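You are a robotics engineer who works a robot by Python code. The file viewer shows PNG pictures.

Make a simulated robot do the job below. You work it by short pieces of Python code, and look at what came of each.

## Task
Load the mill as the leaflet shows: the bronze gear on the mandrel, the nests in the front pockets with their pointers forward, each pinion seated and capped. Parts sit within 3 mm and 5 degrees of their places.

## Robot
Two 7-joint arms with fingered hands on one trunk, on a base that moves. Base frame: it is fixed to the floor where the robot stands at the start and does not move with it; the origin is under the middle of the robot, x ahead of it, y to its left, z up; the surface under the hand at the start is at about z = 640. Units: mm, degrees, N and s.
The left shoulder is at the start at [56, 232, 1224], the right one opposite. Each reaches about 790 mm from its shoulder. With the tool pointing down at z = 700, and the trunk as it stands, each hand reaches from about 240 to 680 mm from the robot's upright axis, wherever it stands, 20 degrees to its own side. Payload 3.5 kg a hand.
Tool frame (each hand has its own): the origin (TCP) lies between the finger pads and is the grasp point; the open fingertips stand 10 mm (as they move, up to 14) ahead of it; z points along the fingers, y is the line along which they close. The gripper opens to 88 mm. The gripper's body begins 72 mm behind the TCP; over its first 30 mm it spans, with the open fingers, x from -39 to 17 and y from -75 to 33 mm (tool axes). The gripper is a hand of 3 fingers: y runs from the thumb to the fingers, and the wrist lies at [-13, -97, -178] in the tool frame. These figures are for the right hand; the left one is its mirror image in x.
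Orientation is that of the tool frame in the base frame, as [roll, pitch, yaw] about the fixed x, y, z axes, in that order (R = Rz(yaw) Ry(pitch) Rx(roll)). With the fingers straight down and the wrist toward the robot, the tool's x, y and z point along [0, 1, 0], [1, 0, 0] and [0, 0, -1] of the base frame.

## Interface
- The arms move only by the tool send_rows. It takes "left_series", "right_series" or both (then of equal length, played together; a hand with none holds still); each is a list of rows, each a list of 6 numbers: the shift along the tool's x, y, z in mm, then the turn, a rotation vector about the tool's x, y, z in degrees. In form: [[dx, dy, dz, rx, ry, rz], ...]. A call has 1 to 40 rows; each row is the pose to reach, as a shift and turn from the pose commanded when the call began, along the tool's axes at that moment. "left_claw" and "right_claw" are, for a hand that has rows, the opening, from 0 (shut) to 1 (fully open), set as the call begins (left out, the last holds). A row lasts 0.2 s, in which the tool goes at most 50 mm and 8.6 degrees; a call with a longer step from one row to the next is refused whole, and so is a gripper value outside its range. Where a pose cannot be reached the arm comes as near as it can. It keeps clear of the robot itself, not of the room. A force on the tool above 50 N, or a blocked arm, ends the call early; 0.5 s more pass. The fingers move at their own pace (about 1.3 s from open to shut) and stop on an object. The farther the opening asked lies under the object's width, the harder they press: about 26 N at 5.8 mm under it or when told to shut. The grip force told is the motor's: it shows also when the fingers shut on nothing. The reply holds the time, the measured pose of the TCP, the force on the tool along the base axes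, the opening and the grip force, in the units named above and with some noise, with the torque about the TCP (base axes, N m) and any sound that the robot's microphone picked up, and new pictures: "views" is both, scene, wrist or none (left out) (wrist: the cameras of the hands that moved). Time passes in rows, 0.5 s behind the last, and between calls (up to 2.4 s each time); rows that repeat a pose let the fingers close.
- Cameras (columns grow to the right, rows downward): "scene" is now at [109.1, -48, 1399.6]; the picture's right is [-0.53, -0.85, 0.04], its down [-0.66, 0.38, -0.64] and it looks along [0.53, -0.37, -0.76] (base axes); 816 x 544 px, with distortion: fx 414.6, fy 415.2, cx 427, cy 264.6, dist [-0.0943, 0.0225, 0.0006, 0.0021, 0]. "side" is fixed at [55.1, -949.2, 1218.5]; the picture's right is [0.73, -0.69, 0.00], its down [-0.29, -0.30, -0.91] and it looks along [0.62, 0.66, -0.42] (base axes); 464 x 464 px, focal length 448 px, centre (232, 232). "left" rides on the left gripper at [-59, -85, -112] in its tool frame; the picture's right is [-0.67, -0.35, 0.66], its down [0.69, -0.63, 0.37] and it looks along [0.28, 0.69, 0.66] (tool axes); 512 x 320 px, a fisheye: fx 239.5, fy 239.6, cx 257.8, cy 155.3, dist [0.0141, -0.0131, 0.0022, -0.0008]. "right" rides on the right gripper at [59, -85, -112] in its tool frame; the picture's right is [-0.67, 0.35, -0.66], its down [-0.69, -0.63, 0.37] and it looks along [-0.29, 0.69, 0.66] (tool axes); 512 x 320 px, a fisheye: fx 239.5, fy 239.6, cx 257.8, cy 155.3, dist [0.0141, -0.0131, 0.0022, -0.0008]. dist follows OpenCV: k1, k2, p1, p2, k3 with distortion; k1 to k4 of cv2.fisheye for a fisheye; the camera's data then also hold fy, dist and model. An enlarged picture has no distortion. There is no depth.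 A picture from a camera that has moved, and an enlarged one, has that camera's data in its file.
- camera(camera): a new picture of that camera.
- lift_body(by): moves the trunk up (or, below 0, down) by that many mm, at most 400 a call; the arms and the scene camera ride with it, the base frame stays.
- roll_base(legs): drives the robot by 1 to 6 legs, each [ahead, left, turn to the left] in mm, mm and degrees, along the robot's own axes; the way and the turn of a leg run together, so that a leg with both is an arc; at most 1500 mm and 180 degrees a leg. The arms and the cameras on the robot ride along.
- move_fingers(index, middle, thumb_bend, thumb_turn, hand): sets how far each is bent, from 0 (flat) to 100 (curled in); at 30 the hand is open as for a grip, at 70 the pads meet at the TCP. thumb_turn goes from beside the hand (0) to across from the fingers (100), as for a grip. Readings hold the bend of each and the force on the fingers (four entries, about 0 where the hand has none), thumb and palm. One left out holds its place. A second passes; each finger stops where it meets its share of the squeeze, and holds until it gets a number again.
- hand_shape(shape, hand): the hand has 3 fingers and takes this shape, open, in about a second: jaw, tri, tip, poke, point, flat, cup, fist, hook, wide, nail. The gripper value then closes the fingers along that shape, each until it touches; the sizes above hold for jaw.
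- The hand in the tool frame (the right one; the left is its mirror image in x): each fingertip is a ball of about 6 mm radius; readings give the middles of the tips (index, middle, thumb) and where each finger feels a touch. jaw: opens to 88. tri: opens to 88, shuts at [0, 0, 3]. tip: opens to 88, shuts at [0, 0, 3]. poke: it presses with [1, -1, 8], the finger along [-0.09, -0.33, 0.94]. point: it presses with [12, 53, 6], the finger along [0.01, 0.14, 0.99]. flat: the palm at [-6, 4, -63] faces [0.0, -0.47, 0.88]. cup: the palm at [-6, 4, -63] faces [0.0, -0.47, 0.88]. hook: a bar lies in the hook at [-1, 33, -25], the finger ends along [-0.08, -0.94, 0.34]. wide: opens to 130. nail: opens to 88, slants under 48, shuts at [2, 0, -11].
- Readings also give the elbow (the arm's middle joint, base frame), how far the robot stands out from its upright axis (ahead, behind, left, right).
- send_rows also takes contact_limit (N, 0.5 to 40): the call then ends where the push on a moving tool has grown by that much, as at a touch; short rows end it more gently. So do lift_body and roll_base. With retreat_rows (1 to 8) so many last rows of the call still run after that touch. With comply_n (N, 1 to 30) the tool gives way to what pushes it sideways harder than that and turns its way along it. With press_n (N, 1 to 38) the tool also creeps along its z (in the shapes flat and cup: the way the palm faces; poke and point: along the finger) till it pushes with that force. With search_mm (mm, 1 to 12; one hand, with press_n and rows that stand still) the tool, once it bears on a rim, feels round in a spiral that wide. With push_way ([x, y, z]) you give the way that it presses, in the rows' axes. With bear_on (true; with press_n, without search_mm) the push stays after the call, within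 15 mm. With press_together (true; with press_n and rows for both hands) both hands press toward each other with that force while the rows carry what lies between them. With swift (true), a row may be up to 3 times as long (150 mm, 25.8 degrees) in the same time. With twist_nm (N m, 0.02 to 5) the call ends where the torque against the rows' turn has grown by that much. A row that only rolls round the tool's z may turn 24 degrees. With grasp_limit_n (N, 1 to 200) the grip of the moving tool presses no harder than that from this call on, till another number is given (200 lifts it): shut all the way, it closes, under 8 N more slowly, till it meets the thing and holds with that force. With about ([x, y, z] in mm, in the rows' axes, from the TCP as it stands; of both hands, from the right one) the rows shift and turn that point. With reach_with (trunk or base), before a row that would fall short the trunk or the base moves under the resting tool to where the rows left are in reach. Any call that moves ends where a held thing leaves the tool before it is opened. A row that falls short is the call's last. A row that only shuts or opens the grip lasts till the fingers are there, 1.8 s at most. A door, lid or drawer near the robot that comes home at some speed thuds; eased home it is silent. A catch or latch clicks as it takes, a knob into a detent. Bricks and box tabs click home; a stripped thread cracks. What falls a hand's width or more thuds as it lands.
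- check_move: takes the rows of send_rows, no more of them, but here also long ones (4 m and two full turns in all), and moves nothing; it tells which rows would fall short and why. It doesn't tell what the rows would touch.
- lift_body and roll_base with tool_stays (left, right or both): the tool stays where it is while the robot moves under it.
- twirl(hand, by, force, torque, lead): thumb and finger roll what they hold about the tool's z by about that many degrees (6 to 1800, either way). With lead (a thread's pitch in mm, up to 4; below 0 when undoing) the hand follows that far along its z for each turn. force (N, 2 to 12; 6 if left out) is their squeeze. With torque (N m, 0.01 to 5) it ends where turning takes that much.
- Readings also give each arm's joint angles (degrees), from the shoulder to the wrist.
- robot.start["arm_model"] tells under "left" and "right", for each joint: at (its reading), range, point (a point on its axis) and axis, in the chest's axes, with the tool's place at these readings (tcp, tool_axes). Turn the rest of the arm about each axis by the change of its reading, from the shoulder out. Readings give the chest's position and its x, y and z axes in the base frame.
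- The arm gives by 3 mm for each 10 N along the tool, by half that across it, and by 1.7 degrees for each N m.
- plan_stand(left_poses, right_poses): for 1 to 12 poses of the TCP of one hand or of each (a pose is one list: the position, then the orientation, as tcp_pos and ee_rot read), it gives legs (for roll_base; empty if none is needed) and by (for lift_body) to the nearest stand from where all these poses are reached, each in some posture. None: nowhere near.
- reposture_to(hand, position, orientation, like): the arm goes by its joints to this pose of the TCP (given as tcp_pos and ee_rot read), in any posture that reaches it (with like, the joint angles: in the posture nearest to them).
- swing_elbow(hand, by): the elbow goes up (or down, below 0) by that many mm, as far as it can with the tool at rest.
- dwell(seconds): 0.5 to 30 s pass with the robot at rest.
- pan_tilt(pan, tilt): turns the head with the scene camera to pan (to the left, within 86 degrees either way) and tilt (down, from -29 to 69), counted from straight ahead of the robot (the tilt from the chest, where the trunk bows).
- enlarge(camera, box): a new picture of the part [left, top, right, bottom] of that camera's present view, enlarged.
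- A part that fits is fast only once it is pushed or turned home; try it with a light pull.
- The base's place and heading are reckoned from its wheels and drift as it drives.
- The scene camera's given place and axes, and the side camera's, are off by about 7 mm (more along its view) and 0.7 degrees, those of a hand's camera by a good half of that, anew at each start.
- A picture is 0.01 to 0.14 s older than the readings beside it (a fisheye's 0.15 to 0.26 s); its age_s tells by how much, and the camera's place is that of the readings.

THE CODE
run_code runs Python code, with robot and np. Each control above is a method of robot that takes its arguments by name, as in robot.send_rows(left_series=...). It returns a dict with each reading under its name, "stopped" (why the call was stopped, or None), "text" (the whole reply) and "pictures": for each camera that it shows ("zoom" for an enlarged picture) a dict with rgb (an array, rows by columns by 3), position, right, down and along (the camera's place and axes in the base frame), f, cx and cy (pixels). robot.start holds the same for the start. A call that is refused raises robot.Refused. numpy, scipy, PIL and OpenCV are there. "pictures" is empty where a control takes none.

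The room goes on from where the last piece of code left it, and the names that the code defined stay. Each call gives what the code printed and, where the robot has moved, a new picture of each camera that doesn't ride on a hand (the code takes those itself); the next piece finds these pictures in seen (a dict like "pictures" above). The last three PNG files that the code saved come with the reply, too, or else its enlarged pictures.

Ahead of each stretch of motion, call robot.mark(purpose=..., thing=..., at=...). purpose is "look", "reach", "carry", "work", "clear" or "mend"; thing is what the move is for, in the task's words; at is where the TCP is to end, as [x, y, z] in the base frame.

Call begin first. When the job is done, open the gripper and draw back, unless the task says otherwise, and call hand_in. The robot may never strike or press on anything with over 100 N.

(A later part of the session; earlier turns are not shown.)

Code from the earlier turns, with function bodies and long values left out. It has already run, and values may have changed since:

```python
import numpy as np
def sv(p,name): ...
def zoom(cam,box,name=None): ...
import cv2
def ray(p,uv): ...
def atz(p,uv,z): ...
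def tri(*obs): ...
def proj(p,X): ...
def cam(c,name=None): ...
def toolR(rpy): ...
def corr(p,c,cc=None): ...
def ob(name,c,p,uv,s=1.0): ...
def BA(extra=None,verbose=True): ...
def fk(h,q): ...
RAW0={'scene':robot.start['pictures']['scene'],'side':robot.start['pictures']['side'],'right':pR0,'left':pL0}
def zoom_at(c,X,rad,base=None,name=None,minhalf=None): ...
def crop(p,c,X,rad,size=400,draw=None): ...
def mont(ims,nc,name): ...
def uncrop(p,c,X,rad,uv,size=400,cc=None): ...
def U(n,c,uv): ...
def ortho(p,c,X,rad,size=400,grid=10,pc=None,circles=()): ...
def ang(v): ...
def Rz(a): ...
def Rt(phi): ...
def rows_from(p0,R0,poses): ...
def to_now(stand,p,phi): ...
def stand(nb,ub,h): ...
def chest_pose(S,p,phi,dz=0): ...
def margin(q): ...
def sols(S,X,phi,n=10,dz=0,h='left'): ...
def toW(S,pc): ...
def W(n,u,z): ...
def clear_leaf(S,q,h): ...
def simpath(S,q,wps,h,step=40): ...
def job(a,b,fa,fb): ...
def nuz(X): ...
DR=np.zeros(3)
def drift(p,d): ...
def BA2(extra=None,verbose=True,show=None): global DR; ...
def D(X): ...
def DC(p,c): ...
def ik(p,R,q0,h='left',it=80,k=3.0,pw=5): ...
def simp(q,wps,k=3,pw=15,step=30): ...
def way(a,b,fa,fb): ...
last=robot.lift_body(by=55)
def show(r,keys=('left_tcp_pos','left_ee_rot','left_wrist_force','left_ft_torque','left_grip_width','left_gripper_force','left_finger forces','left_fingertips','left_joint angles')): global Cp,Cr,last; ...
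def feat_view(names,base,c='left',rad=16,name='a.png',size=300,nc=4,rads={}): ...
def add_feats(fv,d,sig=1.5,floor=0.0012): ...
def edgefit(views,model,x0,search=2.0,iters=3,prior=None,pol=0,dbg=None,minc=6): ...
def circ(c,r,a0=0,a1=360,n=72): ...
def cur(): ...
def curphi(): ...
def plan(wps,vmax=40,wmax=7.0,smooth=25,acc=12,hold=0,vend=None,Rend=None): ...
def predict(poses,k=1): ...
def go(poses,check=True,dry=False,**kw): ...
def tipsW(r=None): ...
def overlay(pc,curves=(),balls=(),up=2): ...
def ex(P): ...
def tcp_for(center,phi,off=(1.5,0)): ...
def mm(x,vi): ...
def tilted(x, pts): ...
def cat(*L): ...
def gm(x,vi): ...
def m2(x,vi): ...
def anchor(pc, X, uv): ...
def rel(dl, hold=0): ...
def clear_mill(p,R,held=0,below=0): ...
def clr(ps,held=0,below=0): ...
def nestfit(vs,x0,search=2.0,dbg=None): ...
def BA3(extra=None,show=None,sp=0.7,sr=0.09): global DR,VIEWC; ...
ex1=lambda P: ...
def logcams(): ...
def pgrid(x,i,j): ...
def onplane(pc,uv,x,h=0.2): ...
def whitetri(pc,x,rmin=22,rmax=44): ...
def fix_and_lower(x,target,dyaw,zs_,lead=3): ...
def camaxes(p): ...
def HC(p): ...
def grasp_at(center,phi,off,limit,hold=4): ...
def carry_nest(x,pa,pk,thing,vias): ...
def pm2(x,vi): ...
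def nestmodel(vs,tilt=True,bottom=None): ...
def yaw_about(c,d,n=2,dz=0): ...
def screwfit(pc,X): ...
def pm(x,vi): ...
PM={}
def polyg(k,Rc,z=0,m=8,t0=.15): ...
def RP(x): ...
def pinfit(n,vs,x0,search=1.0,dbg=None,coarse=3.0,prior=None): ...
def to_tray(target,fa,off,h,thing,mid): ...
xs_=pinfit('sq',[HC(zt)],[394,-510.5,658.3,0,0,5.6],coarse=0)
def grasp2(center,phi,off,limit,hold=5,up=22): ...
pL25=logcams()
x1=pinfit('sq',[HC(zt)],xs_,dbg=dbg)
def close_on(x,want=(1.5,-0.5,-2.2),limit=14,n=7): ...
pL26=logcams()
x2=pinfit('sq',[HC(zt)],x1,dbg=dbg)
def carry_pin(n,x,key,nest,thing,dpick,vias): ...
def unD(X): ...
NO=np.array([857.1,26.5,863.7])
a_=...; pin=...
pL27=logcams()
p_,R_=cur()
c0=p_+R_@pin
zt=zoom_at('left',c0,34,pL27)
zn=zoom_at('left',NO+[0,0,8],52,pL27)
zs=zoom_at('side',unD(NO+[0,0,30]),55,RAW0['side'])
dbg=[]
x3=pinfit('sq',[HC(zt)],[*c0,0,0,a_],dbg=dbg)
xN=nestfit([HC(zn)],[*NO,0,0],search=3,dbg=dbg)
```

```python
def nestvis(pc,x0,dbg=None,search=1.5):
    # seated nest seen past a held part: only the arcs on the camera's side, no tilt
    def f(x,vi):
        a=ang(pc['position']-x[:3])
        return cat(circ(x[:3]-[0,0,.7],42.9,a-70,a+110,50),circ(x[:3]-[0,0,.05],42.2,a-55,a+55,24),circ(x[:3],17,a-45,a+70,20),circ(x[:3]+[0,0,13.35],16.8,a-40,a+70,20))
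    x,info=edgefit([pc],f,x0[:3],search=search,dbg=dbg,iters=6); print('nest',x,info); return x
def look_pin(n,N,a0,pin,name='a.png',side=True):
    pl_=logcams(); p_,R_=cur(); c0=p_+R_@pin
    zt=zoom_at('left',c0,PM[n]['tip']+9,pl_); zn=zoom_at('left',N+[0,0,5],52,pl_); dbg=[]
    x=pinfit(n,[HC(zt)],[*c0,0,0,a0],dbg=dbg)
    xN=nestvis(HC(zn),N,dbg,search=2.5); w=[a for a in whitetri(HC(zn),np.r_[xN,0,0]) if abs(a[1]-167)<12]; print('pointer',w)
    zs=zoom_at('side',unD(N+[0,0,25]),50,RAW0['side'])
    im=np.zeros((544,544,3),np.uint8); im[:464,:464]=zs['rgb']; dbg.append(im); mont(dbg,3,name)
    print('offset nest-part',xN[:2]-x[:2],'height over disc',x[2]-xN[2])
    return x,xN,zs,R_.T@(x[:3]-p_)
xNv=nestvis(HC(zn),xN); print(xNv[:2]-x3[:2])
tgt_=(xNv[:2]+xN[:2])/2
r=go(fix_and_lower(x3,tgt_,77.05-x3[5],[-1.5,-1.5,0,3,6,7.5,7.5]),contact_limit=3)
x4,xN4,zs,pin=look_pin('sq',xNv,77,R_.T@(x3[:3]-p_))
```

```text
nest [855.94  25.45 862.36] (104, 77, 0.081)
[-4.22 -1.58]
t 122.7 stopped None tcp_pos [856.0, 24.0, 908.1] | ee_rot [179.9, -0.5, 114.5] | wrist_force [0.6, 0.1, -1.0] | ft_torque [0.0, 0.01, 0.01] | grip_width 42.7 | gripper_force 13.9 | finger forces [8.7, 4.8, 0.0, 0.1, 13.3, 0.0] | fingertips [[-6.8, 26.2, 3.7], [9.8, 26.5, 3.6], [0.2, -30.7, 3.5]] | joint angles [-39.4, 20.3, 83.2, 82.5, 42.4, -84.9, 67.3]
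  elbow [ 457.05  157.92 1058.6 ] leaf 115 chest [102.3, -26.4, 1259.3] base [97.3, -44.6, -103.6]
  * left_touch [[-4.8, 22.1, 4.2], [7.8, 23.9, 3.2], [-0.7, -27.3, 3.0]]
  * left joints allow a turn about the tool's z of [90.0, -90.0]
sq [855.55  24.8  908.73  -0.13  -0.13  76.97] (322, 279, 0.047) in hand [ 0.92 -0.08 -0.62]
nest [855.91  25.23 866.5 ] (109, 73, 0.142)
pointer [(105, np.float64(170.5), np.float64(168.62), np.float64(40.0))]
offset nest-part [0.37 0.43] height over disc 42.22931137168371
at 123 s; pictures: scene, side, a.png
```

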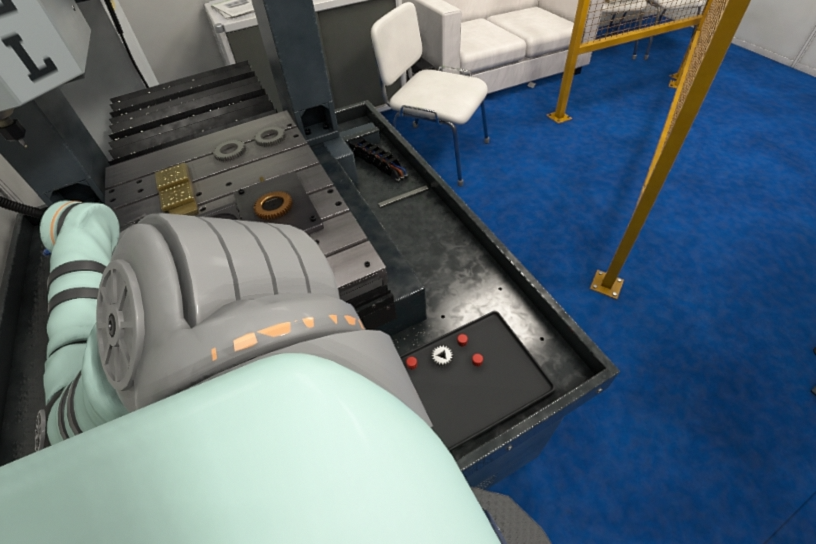

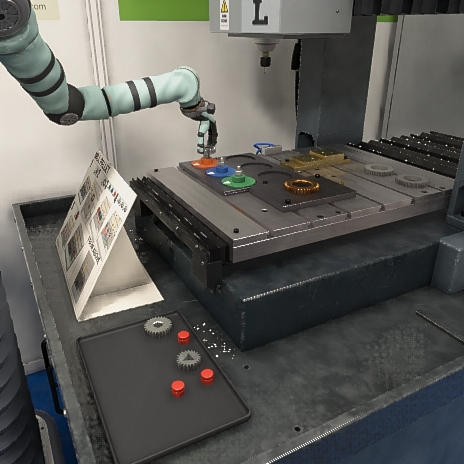

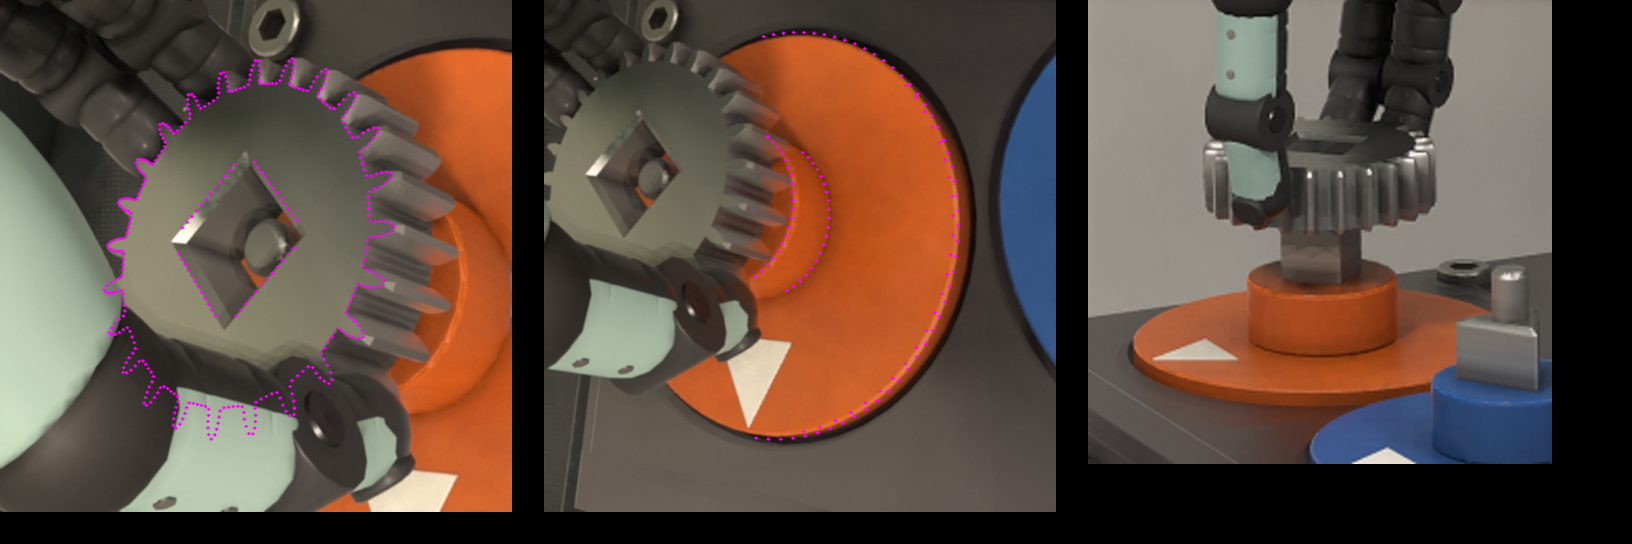

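```python
def side_dz(n,x,N,zs,dbg=None):
    # height of the part over the disc from the side camera, both assumed on one upright line
    pc=DC(zs,'side'); BOT=globals()['BOTTOM']; globals()['BOTTOM']=False
    f=nestmodel([pc],False); xs,_=edgefit([pc],lambda q,vi:f(np.r_[q[:2],863.8,13.35,7.97],vi),N[:2],search=2,iters=5,dbg=dbg); globals()['BOTTOM']=BOT
    v=(pc['position']-np.r_[xs,0])[:2]; v/=np.linalg.norm(v); l=np.array([-v[1],v[0]])
    m=PM[n]; A,Nn=cat((m['xy'],m['nn']),polyg(m['k'],m['Rc'],m=12)); R=RP(x)
    best=None
    for z0 in (-1,0,1):
        q,info=edgefit([pc],lambda q,vi:(A@R.T+[*(xs+l*q[0]),q[1]],Nn@R.T),[(x[:2]-N[:2])@l,863.8+x[2]-N[2]+z0],search=.8,iters=5,minc=6)
        if best is None or info[1]>best[1][1]: best=(q,info)
    q,info=best
    if dbg is not None: edgefit([pc],lambda q,vi:(A@R.T+[*(xs+l*q[0]),q[1]],Nn@R.T),q,search=.5,iters=1,dbg=dbg)
    print('side: nest',xs,'part sideways',q[0].round(2),'along',l,'height',(q[1]-863.8).round(2),info); return q[1]-863.8,q[0],l
pl_=cam('left'); zt=zoom_at('left',x4[:3]-[0,0,5],20,pl_); zn=zoom_at('left',xNv+[0,0,5],52,pl_); dbg=[]
h,lat,l=side_dz('sq',x4,np.r_[x4[:2],x4[2]-44],zs,dbg)
Nz=x4[2]-h
def nestz(pc,x0,z,dbg=None,search=1.2):
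    def f(x,vi):
        c=np.r_[x[:2],z]; a=ang(pc['position']-c)
        return cat(circ(c-[0,0,.7],42.9,a-70,a+110,50),circ(c,17,a-45,a+70,20),circ(c+[0,0,13.35],16.8,a-40,a+70,20))
    x,info=edgefit([pc],f,x0[:2],search=search,dbg=dbg,iters=6); print('nest at z',round(z,2),x,info); return np.r_[x,z]
xN4=nestz(HC(zn),x4,Nz,dbg); print([a for a in whitetri(HC(zn),np.r_[xN4,0,0]) if abs(a[1]-167)<12])
dbg.append(cv2.resize(overlay(HC(zt),[circ([*xN4[:2],Nz+37.2],3.2,n=24)[0],circ([*xN4[:2],Nz+36.2],4,n=30)[0]]),(544,544)))
print('offset',xN4[:2]-x4[:2]); mont(dbg,2,'a.png')
```

```text
side: nest [857.31  26.8 ] part sideways -0.04 along [ 0.79 -0.62] height 44.01 (352, 213, 0.161)
nest at z 864.71 [855.78  25.36] (85, 44, 0.208)
[(105, np.float64(168.4), np.float64(166.78), np.float64(40.3))]
offset [0.23 0.56]
at 123 s; pictures: a.png
```

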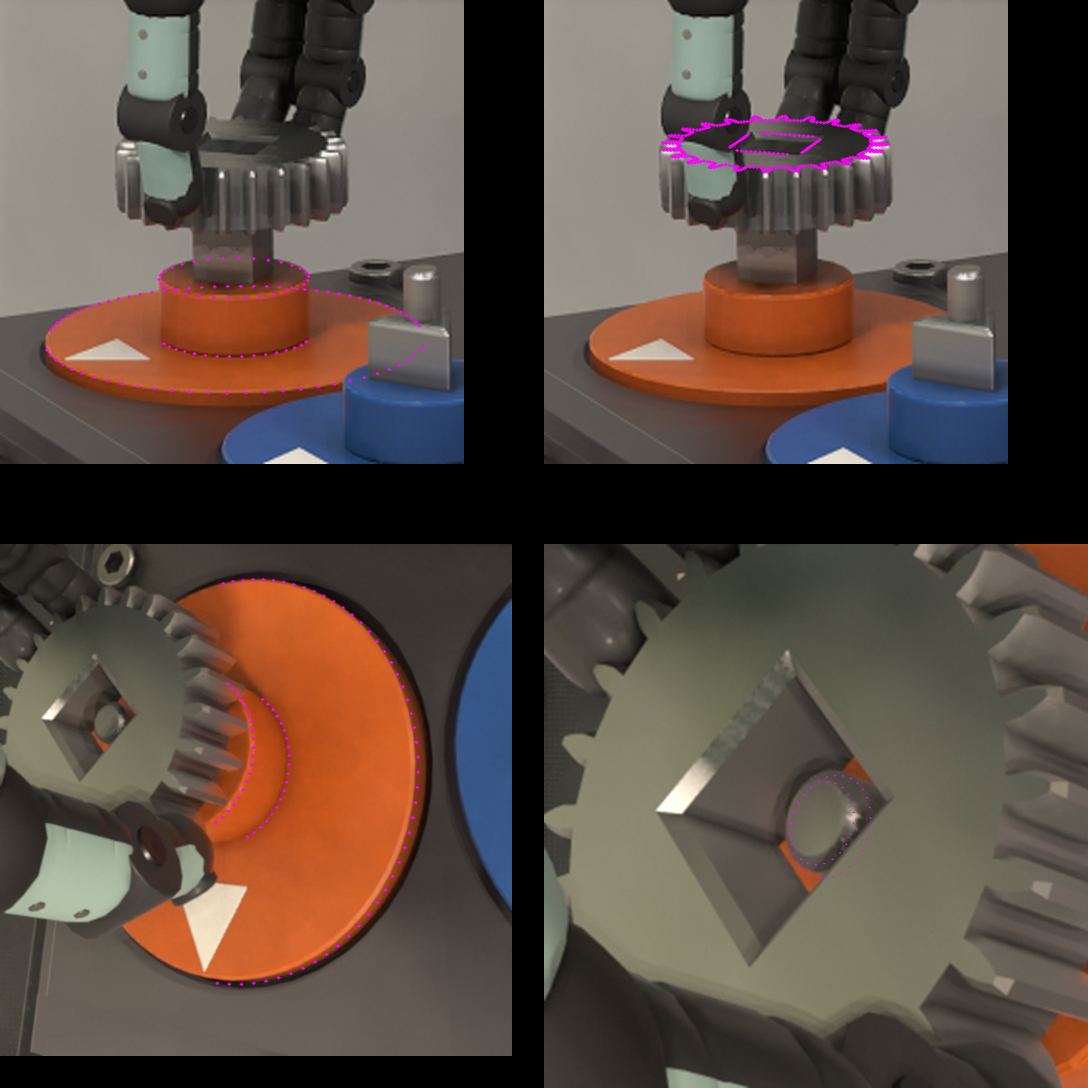

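```python
z0=last['left_tcp_pos'][2]
r=go(fix_and_lower(x4,x4[:2]+[0.4,0.6],0.0,[1,2.5,4,6,8,11,14,16,18,20],lead=2),contact_limit=5)
x5,xN5,zs,pin=look_pin('sq',np.r_[xN4[:2],863.8],77,pin)
h,lat,l=side_dz('sq',x5,np.r_[x5[:2],x5[2]-(44-(z0-last['left_tcp_pos'][2]))],zs)
```

```text
t 125.5 stopped stopped in row 10 (left hand): the force on the tool changed by as much as was asked; the commanded pose now lies on the row's line, as far along as the tool got tcp_pos [856.5, 24.0, 891.5] | ee_rot [179.8, -0.5, 114.5] | wrist_force [1.5, -0.9, 0.5] | ft_torque [-0.01, 0.02, 0.01] | grip_width 42.3 | gripper_force 13.7 | finger forces [9.9, 5.5, 0.0, 0.1, 13.5, 0.0] | fingertips [[-4.9, 27.0, 4.0], [9.7, 27.3, 2.7], [0.2, -30.7, 3.5]] | joint angles [-38.7, 20.2, 82.1, 79.9, 40.4, -81.2, 66.2]
  elbow [ 459.58  158.09 1056.8 ] leaf 108 chest [102.0, -26.6, 1259.3] base [97.3, -44.6, -103.6]
  * left_touch [[-4.0, 24.2, 4.5], [8.7, 22.8, 3.2], [-0.5, -27.1, 2.8]]
  * left joints allow a turn about the tool's z of [90.0, -80.0]
  * stopped in row 10 (left hand) the force on the tool changed by as much as was asked; the commanded pose now lies on the row's line, as far along as the tool got
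sq [855.96  24.92 892.35  -0.19  -0.11  78.39] (314, 266, 0.047) in hand [ 1.07 -0.11 -0.84]
nest [856.18  24.98 864.35] (108, 80, 0.06)
pointer [(66, np.float64(168.33), np.float64(167.34), np.float64(41.2))]
offset nest-part [0.22 0.06] height over disc 27.997435789286328
side: nest [857.18  26.62] part sideways -0.09 along [ 0.79 -0.62] height 27.94 (343, 206, 0.174)
at 125 s; pictures: scene, side, a.png
```

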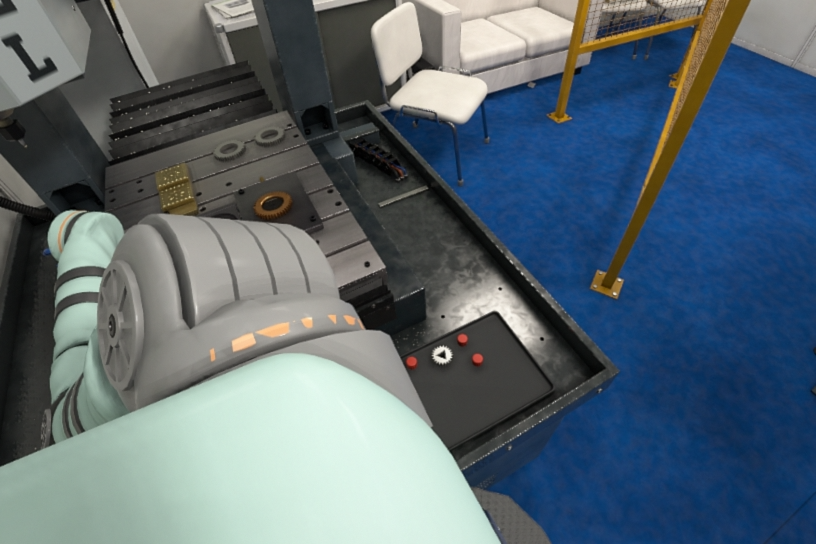

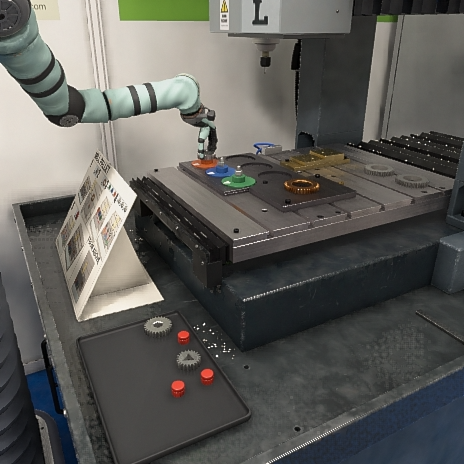

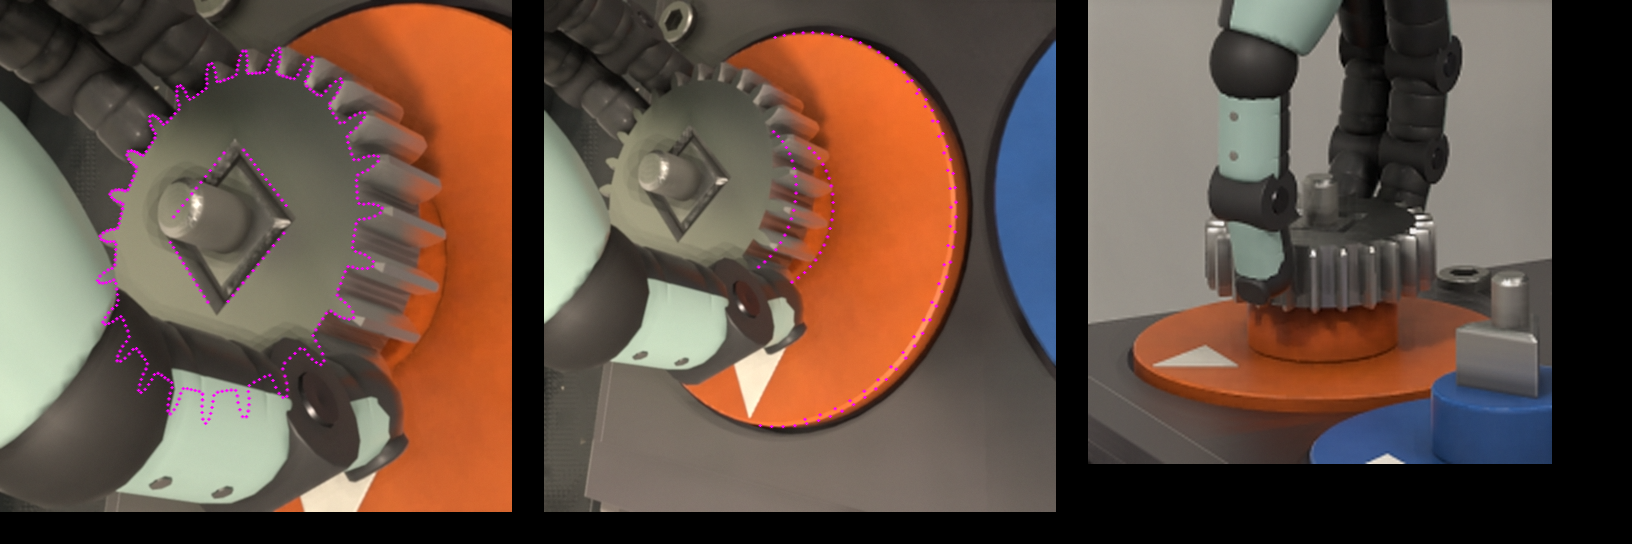

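```python
robot.mark(purpose='clear',thing='square pinion',at=[856.5,24.0,942.0])
r=robot.send_rows(left_series=[[0]*6],left_claw=0.68); show(r)
ps=to_tray(PM['tri']['c'],-60,(1.5,-0.5),34,'triangle-bored pinion',W(535,-310,770))
r=go(ps)
pL28=logcams(); sv(pL28,'b.png'); zt=zoom_at('left',PM['tri']['c'],33,pL28); dbg=[]
xt=pinfit('tri',[HC(zt)],[*PM['tri']['c'],0,0,PM['tri']['a']],dbg=dbg,coarse=5)
zs=zoom('side',[180,135,265,200]); im=np.zeros((544,544,3),np.uint8); im[:464,:464]=zs['rgb']; dbg.append(im); mont(dbg,2,'a.png')
```

```text
t 126.7 stopped None tcp_pos [856.9, 24.6, 891.4] | ee_rot [179.9, -0.5, 114.5] | wrist_force [0.0, -0.8, 0.4] | ft_torque [0.02, 0.0, 0.01] | grip_width 62.3 | gripper_force 0.1 | finger forces [0.1, 0.0, 0.0, 0.0, 0.0, 0.0] | fingertips [[-4.3, 35.6, 4.3], [10.2, 36.6, 3.7], [-0.8, -37.2, 3.1]] | joint angles [-38.7, 20.1, 82.0, 79.9, 40.3, -81.1, 66.2]
  elbow [ 456.74  155.7  1058.4 ] leaf 107 chest [101.8, -26.4, 1259.3] base [97.3, -44.6, -103.6]
  * left_mean force [0.62, -0.17, 0.56]
  * right_mean force [0.07, 0.3, -0.07]
  * left joints allow a turn about the tool's z of [90.0, -80.0]
27 pred err 0.0 margin 14 leaf 37 q [-20.  14.   8.  92.   5. -50.  58.] elbow [422.  47. 979.]
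[24. 42. 65. 68. 68. 67. 66. 65. 52. 57. 67. 62. 58. 53. 52. 56. 70. 73. 70. 65. 59. 52. 48. 46. 46. 46. 46.]
[[-0.0, -0.0, 6.0], [-0.0, -1.0, 24.0], [-8.0, -13.0, 47.0], [-29.0, -46.0, 50.0], [-50.0, -80.0, 49.0]]
t 132.7 stopped None tcp_pos [467.9, -402.9, 689.4] | ee_rot [-179.5, 0.1, 29.8] | wrist_force [-0.1, 0.7, -0.7] | ft_torque [0.0, 0.0, -0.03] | grip_width 61.5 | gripper_force 0.1 | finger forces [0.0, 0.1, 0.0, 0.0, 0.0, 0.0] | fingertips [[-5.1, 35.1, 4.6], [10.2, 36.6, 3.7], [-0.8, -37.2, 3.1]] | joint angles [-20.4, 18.7, 3.3, 91.9, 5.2, -51.0, 64.3]
  elbow [442.67  44.92 987.  ] leaf 29 chest [102.0, -28.4, 1258.0] base [97.3, -44.6, -103.6]
  * left_mean force [0.0, -0.16, -0.01]
  * right_mean force [-0.14, -0.17, 0.42]
  * left joints allow a turn about the tool's z of [320.0, -140.0]
tri [ 469.28 -402.64  658.34   -0.03    0.2    54.72] (355, 345, 0.042) in hand [ 1.38  0.73 31.05]
at 133 s; pictures: scene, side, b.png, a.png
```

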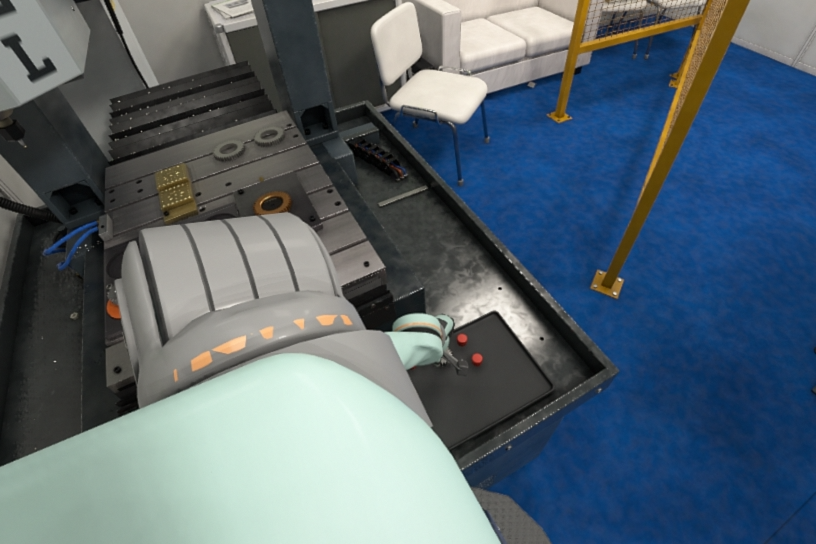

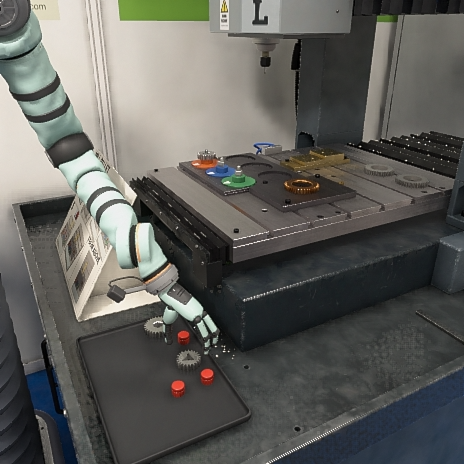

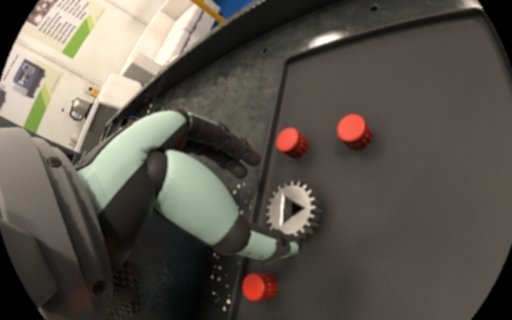

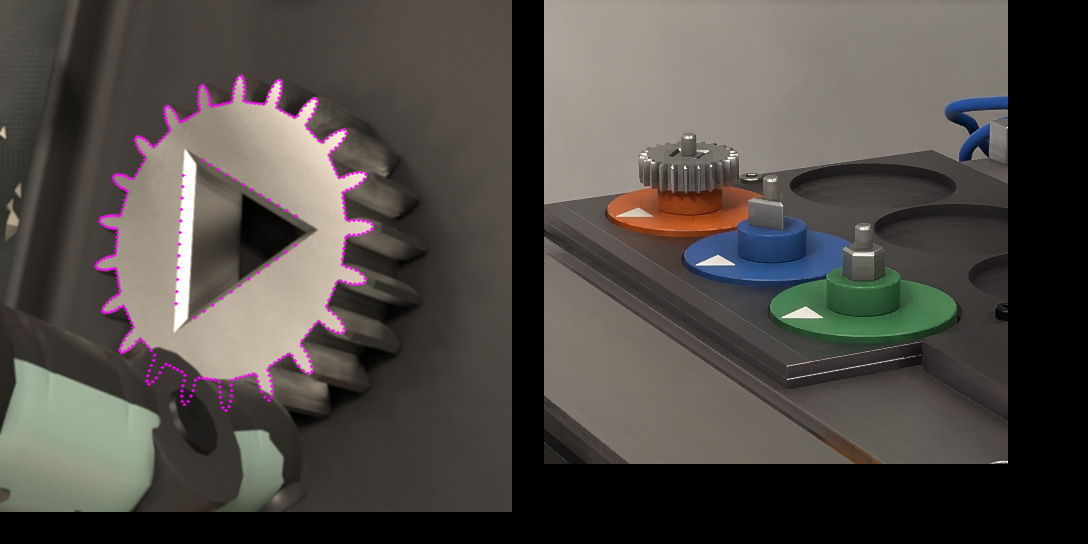

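```python
tg_=tcp_for([*xt[:2],xt[2]-2.4],-60,(1.5,-0.3)); p_,_=cur()
ps=plan([(np.r_[tg_[:2],p_[2]-8],-60),(tg_,-60)],vmax=12,acc=4,smooth=4); print(predict(ps))
r=go(ps,contact_limit=4,left_claw=0.6)
pL29=logcams(); zt=zoom_at('left',xt[:3],32,pL29); dbg=[]
x1=pinfit('tri',[HC(zt)],xt,dbg=dbg)
assert not r['stopped']
r=close_on(x1,want=(1.5,-0.3,-2.3))
pL30=logcams(); zt=zoom_at('left',xt[:3],32,pL30)
x2=pinfit('tri',[HC(zt)],x1,dbg=dbg); mont(dbg,2,'a.png')
```

```text
pred err 0.0 margin 40 leaf 27 q [-17.  17.   3.  83.  -1. -43.  66.] elbow [437.  33. 979.]
t 134.7 stopped None tcp_pos [466.4, -402.9, 655.1] | ee_rot [-179.9, -0.3, 30.4] | wrist_force [0.4, 0.0, 0.1] | ft_torque [0.03, -0.02, -0.01] | grip_width 54.4 | gripper_force 0.0 | finger forces [0.0, 0.1, 0.0, 0.0, 0.1, 0.0] | fingertips [[-5.2, 33.6, 4.5], [8.8, 33.1, 4.0], [0.2, -32.7, 3.2]] | joint angles [-17.3, 16.8, 3.2, 82.5, -1.6, -43.5, 65.3]
  elbow [436.43  31.29 980.4 ] leaf 28 chest [102.0, -28.4, 1258.0] base [97.3, -44.6, -103.6]
  * left joints allow a turn about the tool's z of [330.0, -140.0]
tri [ 467.58 -402.02  656.66    0.11   -0.06   54.8 ] (322, 302, 0.043) in hand [ 1.47 -0.17 -1.55]
t 136.8 stopped None tcp_pos [466.1, -403.1, 654.9] | ee_rot [-179.9, -0.2, 30.4] | wrist_force [-0.4, -0.6, -0.7] | ft_torque [-0.02, 0.01, -0.03] | grip_width 37.4 | gripper_force 9.8 | finger forces [7.0, 3.9, 0.0, 0.1, 10.5, 0.2] | fingertips [[-4.6, 23.0, 2.7], [9.4, 23.5, 2.8], [-0.1, -29.2, 3.0]] | joint angles [-17.3, 16.8, 3.2, 82.4, -1.6, -43.5, 65.3]
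  elbow [430.23  31.94 980.7 ] leaf 27 chest [102.0, -28.4, 1258.0] base [97.3, -44.6, -103.6]
  * left_mean force [-0.13, 0.06, -0.07]
  * left_touch [[-5.0, 20.5, 3.4], [8.5, 19.2, 3.2], [-1.1, -24.9, 3.2]]
  * right_mean force [0.0, -0.16, 0.06]
  * left joints allow a turn about the tool's z of [330.0, -140.0]
tri [ 466.67 -401.95  658.61    0.08    0.1    55.08] (310, 285, 0.05) in hand [ 1.09 -0.7  -3.71]
at 137 s; pictures: scene, side, a.png
```

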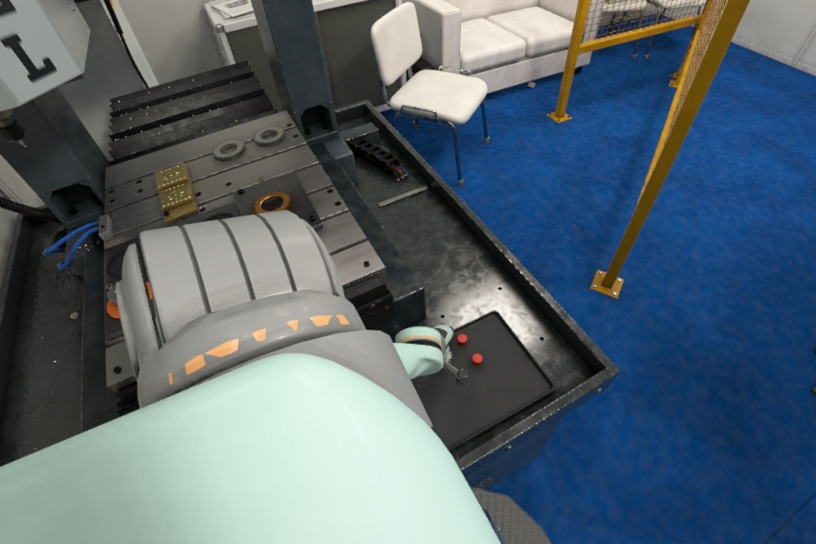

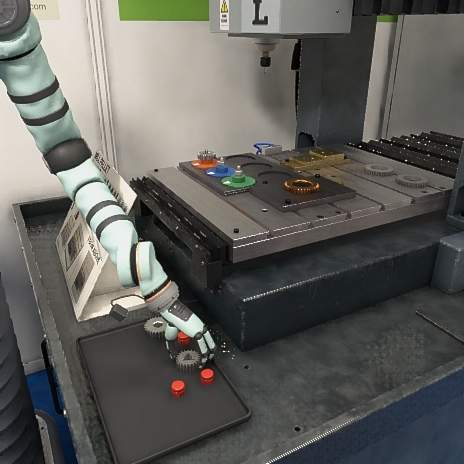

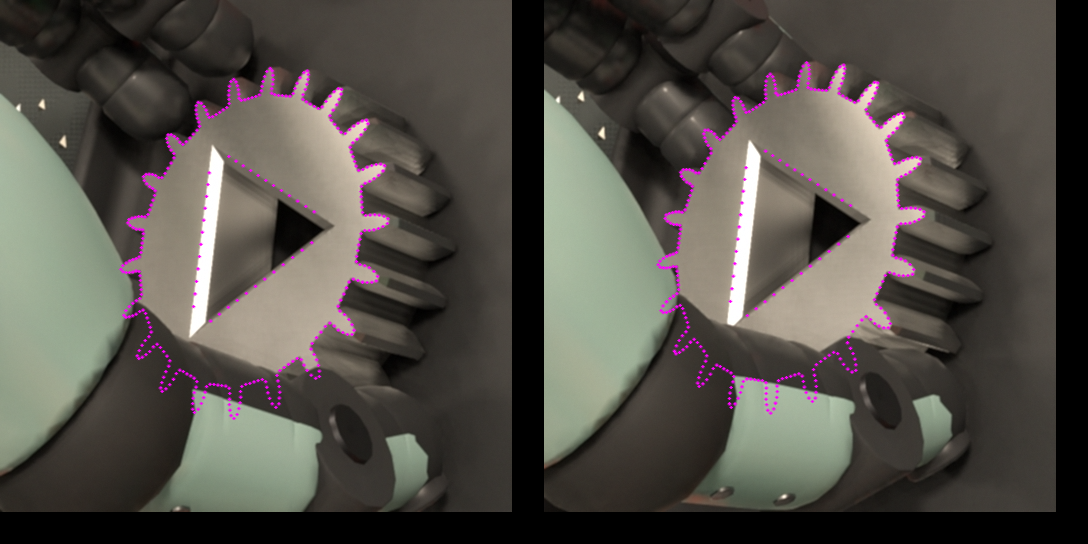

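```python
def carry_pin(n,x,key,nest,thing,dpick,vias,top=923):
    p_,R_=cur(); pin=R_.T@(x[:3]-p_); f0=curphi(); per=360/PM[n]['k']
    d=(key-x[5]-dpick+per/2)%per-per/2+dpick; fb=f0+d
    hov=tcp_for([*nest[:2],top+pin[2]],fb,pin[:2])
    robot.mark(purpose='carry',thing=thing,at=[float(v) for v in hov-[0,0,top-892]])
    ps=plan([(p_+[0,0,55],f0)]+[(v,f0+d*s) for v,s in vias]+[(hov+[0,0,22],fb),(hov,fb)],smooth=18,hold=2)
    print(len(ps),'turn',round(d,1),predict(ps)); c=clr(ps,PM[n]['tip'],13); print(c); assert c.min()>15
    go(ps); return pin,x[5]+d
NB=np.array([835.8,-66.0,863.7])
pin,a_=carry_pin('tri',x2,168.4+90,NB,'triangle pinion onto the blue nest',83,[(W(525,-320,790),.12),(W(630,-305,915),.4),(W(765,-70,945),.8)])
x3,xN3,zs,pin=look_pin('tri',NB,a_,pin)
h,lat,l=side_dz('tri',x3,np.r_[xN3[:2],xN3[2]],zs)
```

```text
26 turn 83.3 pred err 0.0 margin 19 leaf 30 q [ -27.   20.   85.   94.   37. -100.   73.] elbow [ 470.  103. 1021.]
[47. 47. 49. 62. 76. 74. 58. 50. 59. 59. 59. 63. 67. 63. 57. 55. 55. 55. 64. 66. 65. 58. 47. 43. 43. 43.]
t 142.7 stopped None tcp_pos [838.8, -68.0, 918.6] | ee_rot [180.0, 0.0, 113.6] | wrist_force [-0.6, 0.4, -1.1] | ft_torque [0.01, 0.01, -0.01] | grip_width 36.7 | gripper_force 13.9 | finger forces [8.8, 5.2, 0.0, 0.0, 13.8, 0.1] | fingertips [[-4.6, 23.0, 2.7], [9.5, 22.5, 3.0], [-0.2, -28.0, 2.0]] | joint angles [-32.0, 21.4, 79.5, 92.5, 40.4, -98.4, 78.8]
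  elbow [ 471.2   125.04 1038.9 ] leaf 97 chest [102.6, -26.5, 1258.3] base [97.3, -44.6, -103.6]
  * left_mean force [0.27, -0.01, -1.14]
  * left_touch [[-4.4, 19.6, 2.8], [9.1, 18.9, 3.2], [-0.3, -24.9, 2.0]]
  * right_mean force [0.09, 0.12, 0.1]
  * left joints allow a turn about the tool's z of [130.0, -100.0]
tri [837.53 -67.23 921.9   -1.57  -0.52 138.36] (307, 278, 0.049) in hand [ 1.21 -0.86 -3.3 ]
nest [836.04 -65.39 863.05] (104, 90, 0.083)
pointer [(164, np.float64(168.09), np.float64(168.15), np.float64(41.9))]
offset nest-part [-1.49  1.84] height over disc 58.85346131501785
side: nest [836.51 -63.82] part sideways 2.24 along [ 0.77 -0.64] height 57.61 (351, 228, 0.135)
at 143 s; pictures: scene, side, a.png
```

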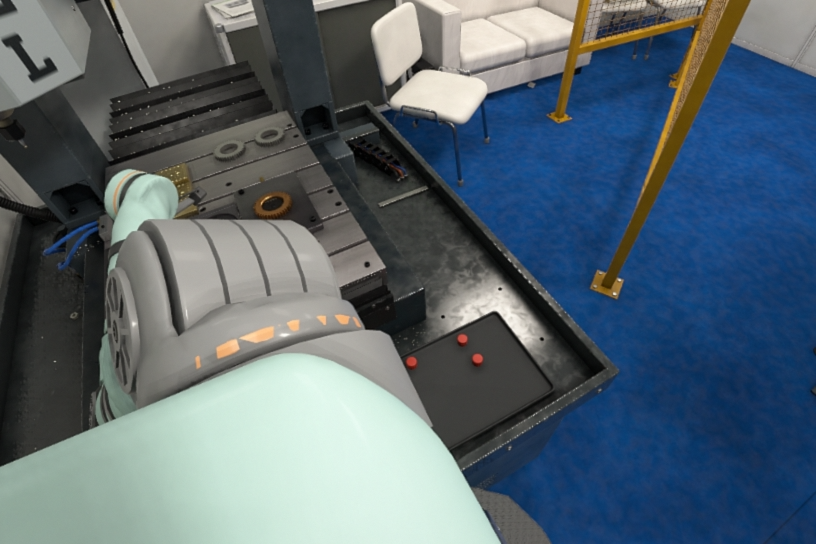

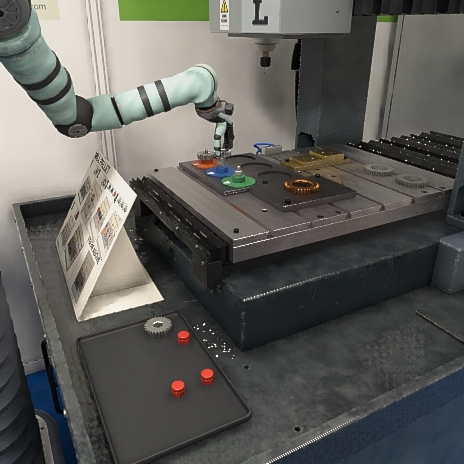

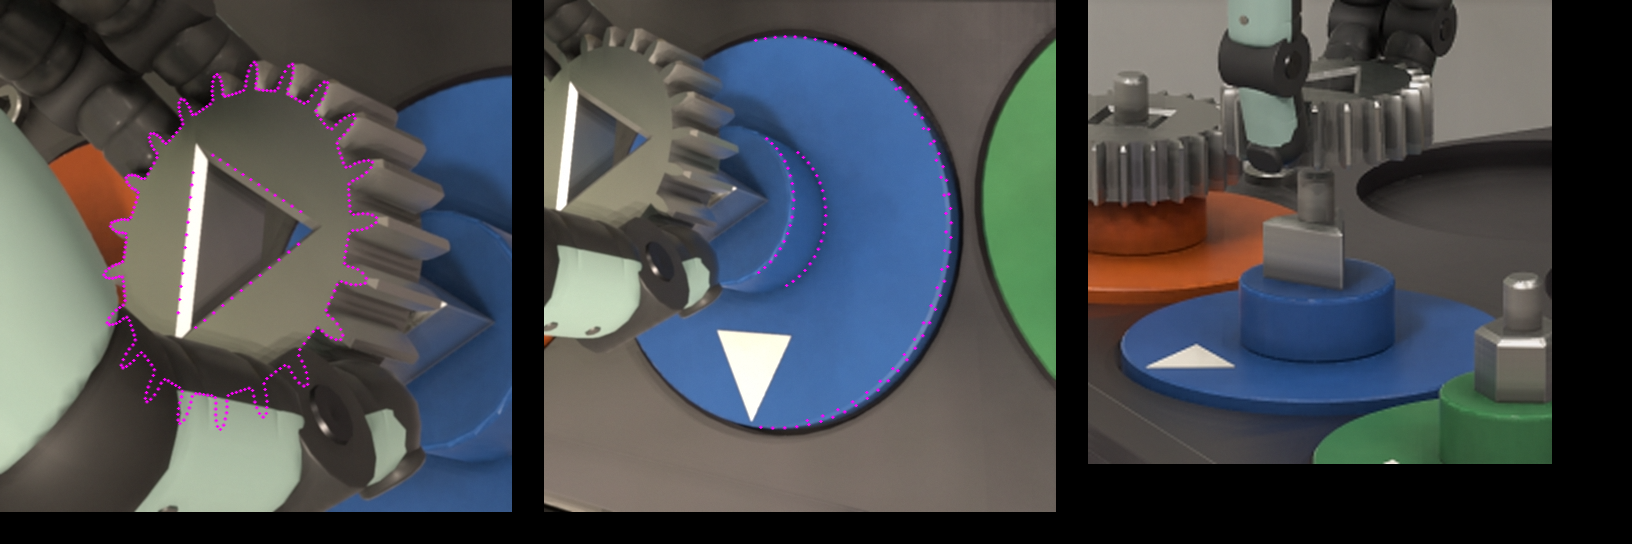

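```python
def pincheck(n,x,h,zs_name='b.png',guess=None):
    # the pin's top seen in the bore, at the height that the side camera gives
    pl_=cam('left'); zt=zoom_at('left',x[:3]-[0,0,4],18,pl_); zn=zoom_at('left',np.r_[x[:2],x[2]-h+5],52,pl_); dbg=[]
    Nz=x[2]-h; xN=nestz(HC(zn),x if guess is None else guess,Nz,dbg)
    pc=HC(zt)
    def f(q,vi):
        c=np.r_[q,Nz+37.2]; a=ang(pc['position']-c); return circ(c-[0,0,.6],3.85,a+100,a+260,30)
    q,info=edgefit([pc],f,xN[:2],search=.9,iters=4,minc=3,dbg=dbg)
    print('offset by disc',xN[:2]-x[:2],'by pin',q-x[:2],info); mont(dbg,2,zs_name); return xN,q
r=go(fix_and_lower(x3,x3[:2]+[-1.7,1.4],138.2-x3[5],[1,2.5,4.5,8,11,13.5,14.5,14.5]),contact_limit=3)
x4,xN4,zs,pin=look_pin('tri',xN3,138.2,pin)
h,lat,l=side_dz('tri',x4,np.r_[x4[:2],x4[2]-43.5],zs)
xN,q=pincheck('tri',x4,h)
```

```text
t 144.5 stopped None tcp_pos [836.4, -65.4, 902.7] | ee_rot [180.0, -1.3, 113.6] | wrist_force [-0.4, -0.1, -0.8] | ft_torque [-0.03, 0.03, -0.02] | grip_width 36.4 | gripper_force 14.0 | finger forces [8.3, 6.0, 0.0, 0.1, 13.5, 0.0] | fingertips [[-5.1, 22.6, 4.5], [9.4, 22.9, 2.8], [-0.2, -28.0, 2.0]] | joint angles [-31.7, 21.0, 77.9, 90.8, 38.1, -96.5, 78.5]
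  elbow [ 468.5   124.74 1035.6 ] leaf 93 chest [102.6, -26.5, 1258.3] base [97.3, -44.6, -103.6]
  * left_touch [[-4.3, 20.0, 3.9], [7.3, 20.4, 3.7], [-0.2, -24.3, 1.5]]
  * left joints allow a turn about the tool's z of [120.0, -100.0]
tri [835.17 -64.98 906.19   0.02   0.75 138.51] (313, 267, 0.047) in hand [ 0.95 -0.96 -3.47]
nest [835.54 -63.98 862.03] (104, 83, 0.06)
pointer [(158, np.float64(168.59), np.float64(168.44), np.float64(41.9))]
offset nest-part [0.37 1.  ] height over disc 44.156768511326504
side: nest [836.53 -63.8 ] part sideways 0.33 along [ 0.77 -0.64] height 42.55 (355, 223, 0.166)
nest at z 863.64 [835.25 -64.42] (90, 47, 0.21)
offset by disc [0.08 0.56] by pin [-0.22  0.15] (30, 30, 0.023)
at 145 s; pictures: scene, side, a.png, b.png
```

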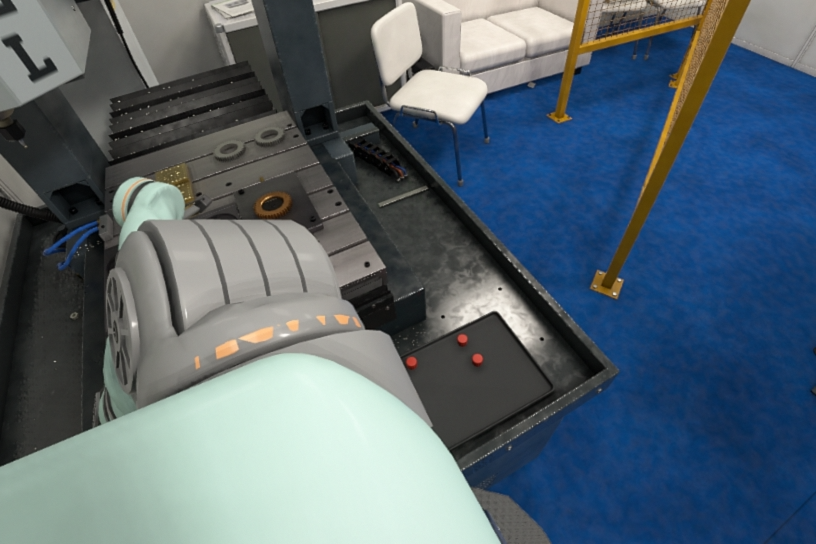

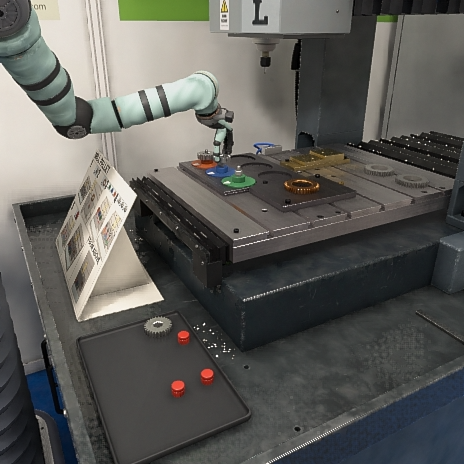

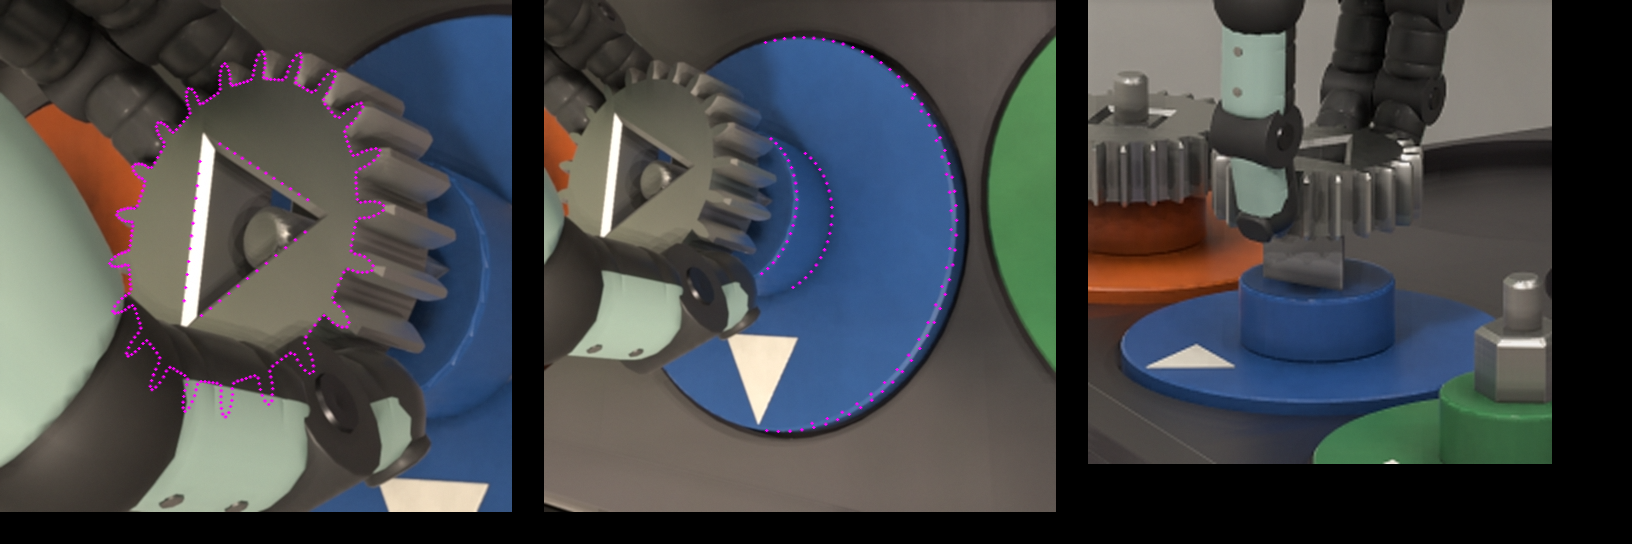

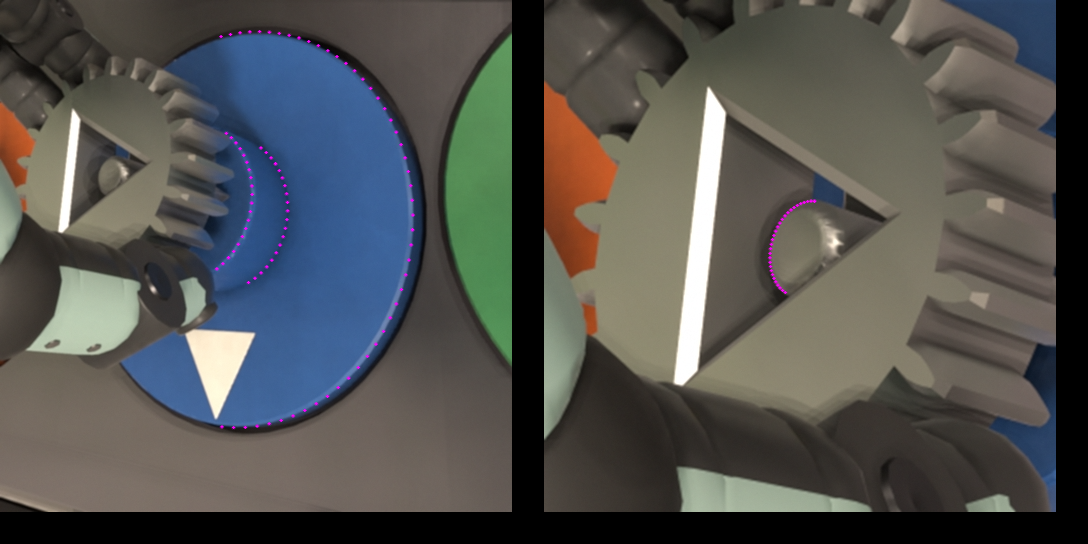

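```python
z0=last['left_tcp_pos'][2]
r=go(fix_and_lower(x4,x4[:2]+[-0.1,0.35],0.0,[0.5,2,3.5,5,7,10,12.5,14.5,16.5,18.5],lead=2),contact_limit=5)
x5,xN5,zs,pin=look_pin('tri',np.r_[xN4[:2],863.3],138.4,pin)
h,lat,l=side_dz('tri',x5,np.r_[x5[:2],x5[2]-(42.6-(z0-last['left_tcp_pos'][2]))],zs)
```

```text
t 147.4 stopped stopped in row 10 (left hand): the force on the tool changed by as much as was asked; the commanded pose now lies on the row's line, as far along as the tool got tcp_pos [836.6, -66.1, 888.2] | ee_rot [179.4, -1.0, 113.6] | wrist_force [0.0, -1.6, 1.3] | ft_torque [0.02, 0.01, 0.01] | grip_width 36.3 | gripper_force 14.2 | finger forces [8.7, 6.1, 0.0, 0.0, 13.9, 0.1] | fingertips [[-5.1, 22.6, 4.5], [9.4, 22.9, 2.8], [-0.2, -28.0, 2.0]] | joint angles [-31.5, 20.1, 76.6, 89.3, 35.5, -92.5, 78.0]
  elbow [ 461.25  121.45 1035.4 ] leaf 90 chest [101.4, -26.4, 1259.9] base [97.3, -44.6, -103.6]
  * left_touch [[-3.8, 20.3, 4.5], [7.5, 18.7, 3.0], [-0.6, -25.0, 1.9]]
  * left joints allow a turn about the tool's z of [120.0, -100.0]
  * stopped in row 10 (left hand) the force on the tool changed by as much as was asked; the commanded pose now lies on the row's line, as far along as the tool got
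tri [835.19 -65.76 892.05  -0.19   0.26 138.65] (303, 269, 0.056) in hand [ 0.94 -1.11 -3.85]
nest [836.2  -64.86 863.29] (104, 84, 0.048)
pointer [(117, np.float64(170.21), np.float64(168.64), np.float64(41.8))]
offset nest-part [1.01 0.9 ] height over disc 28.76218264208046
side: nest [836.46 -63.79] part sideways -0.24 along [ 0.77 -0.64] height 27.82 (327, 181, 0.211)
at 147 s; pictures: scene, side, a.png
```

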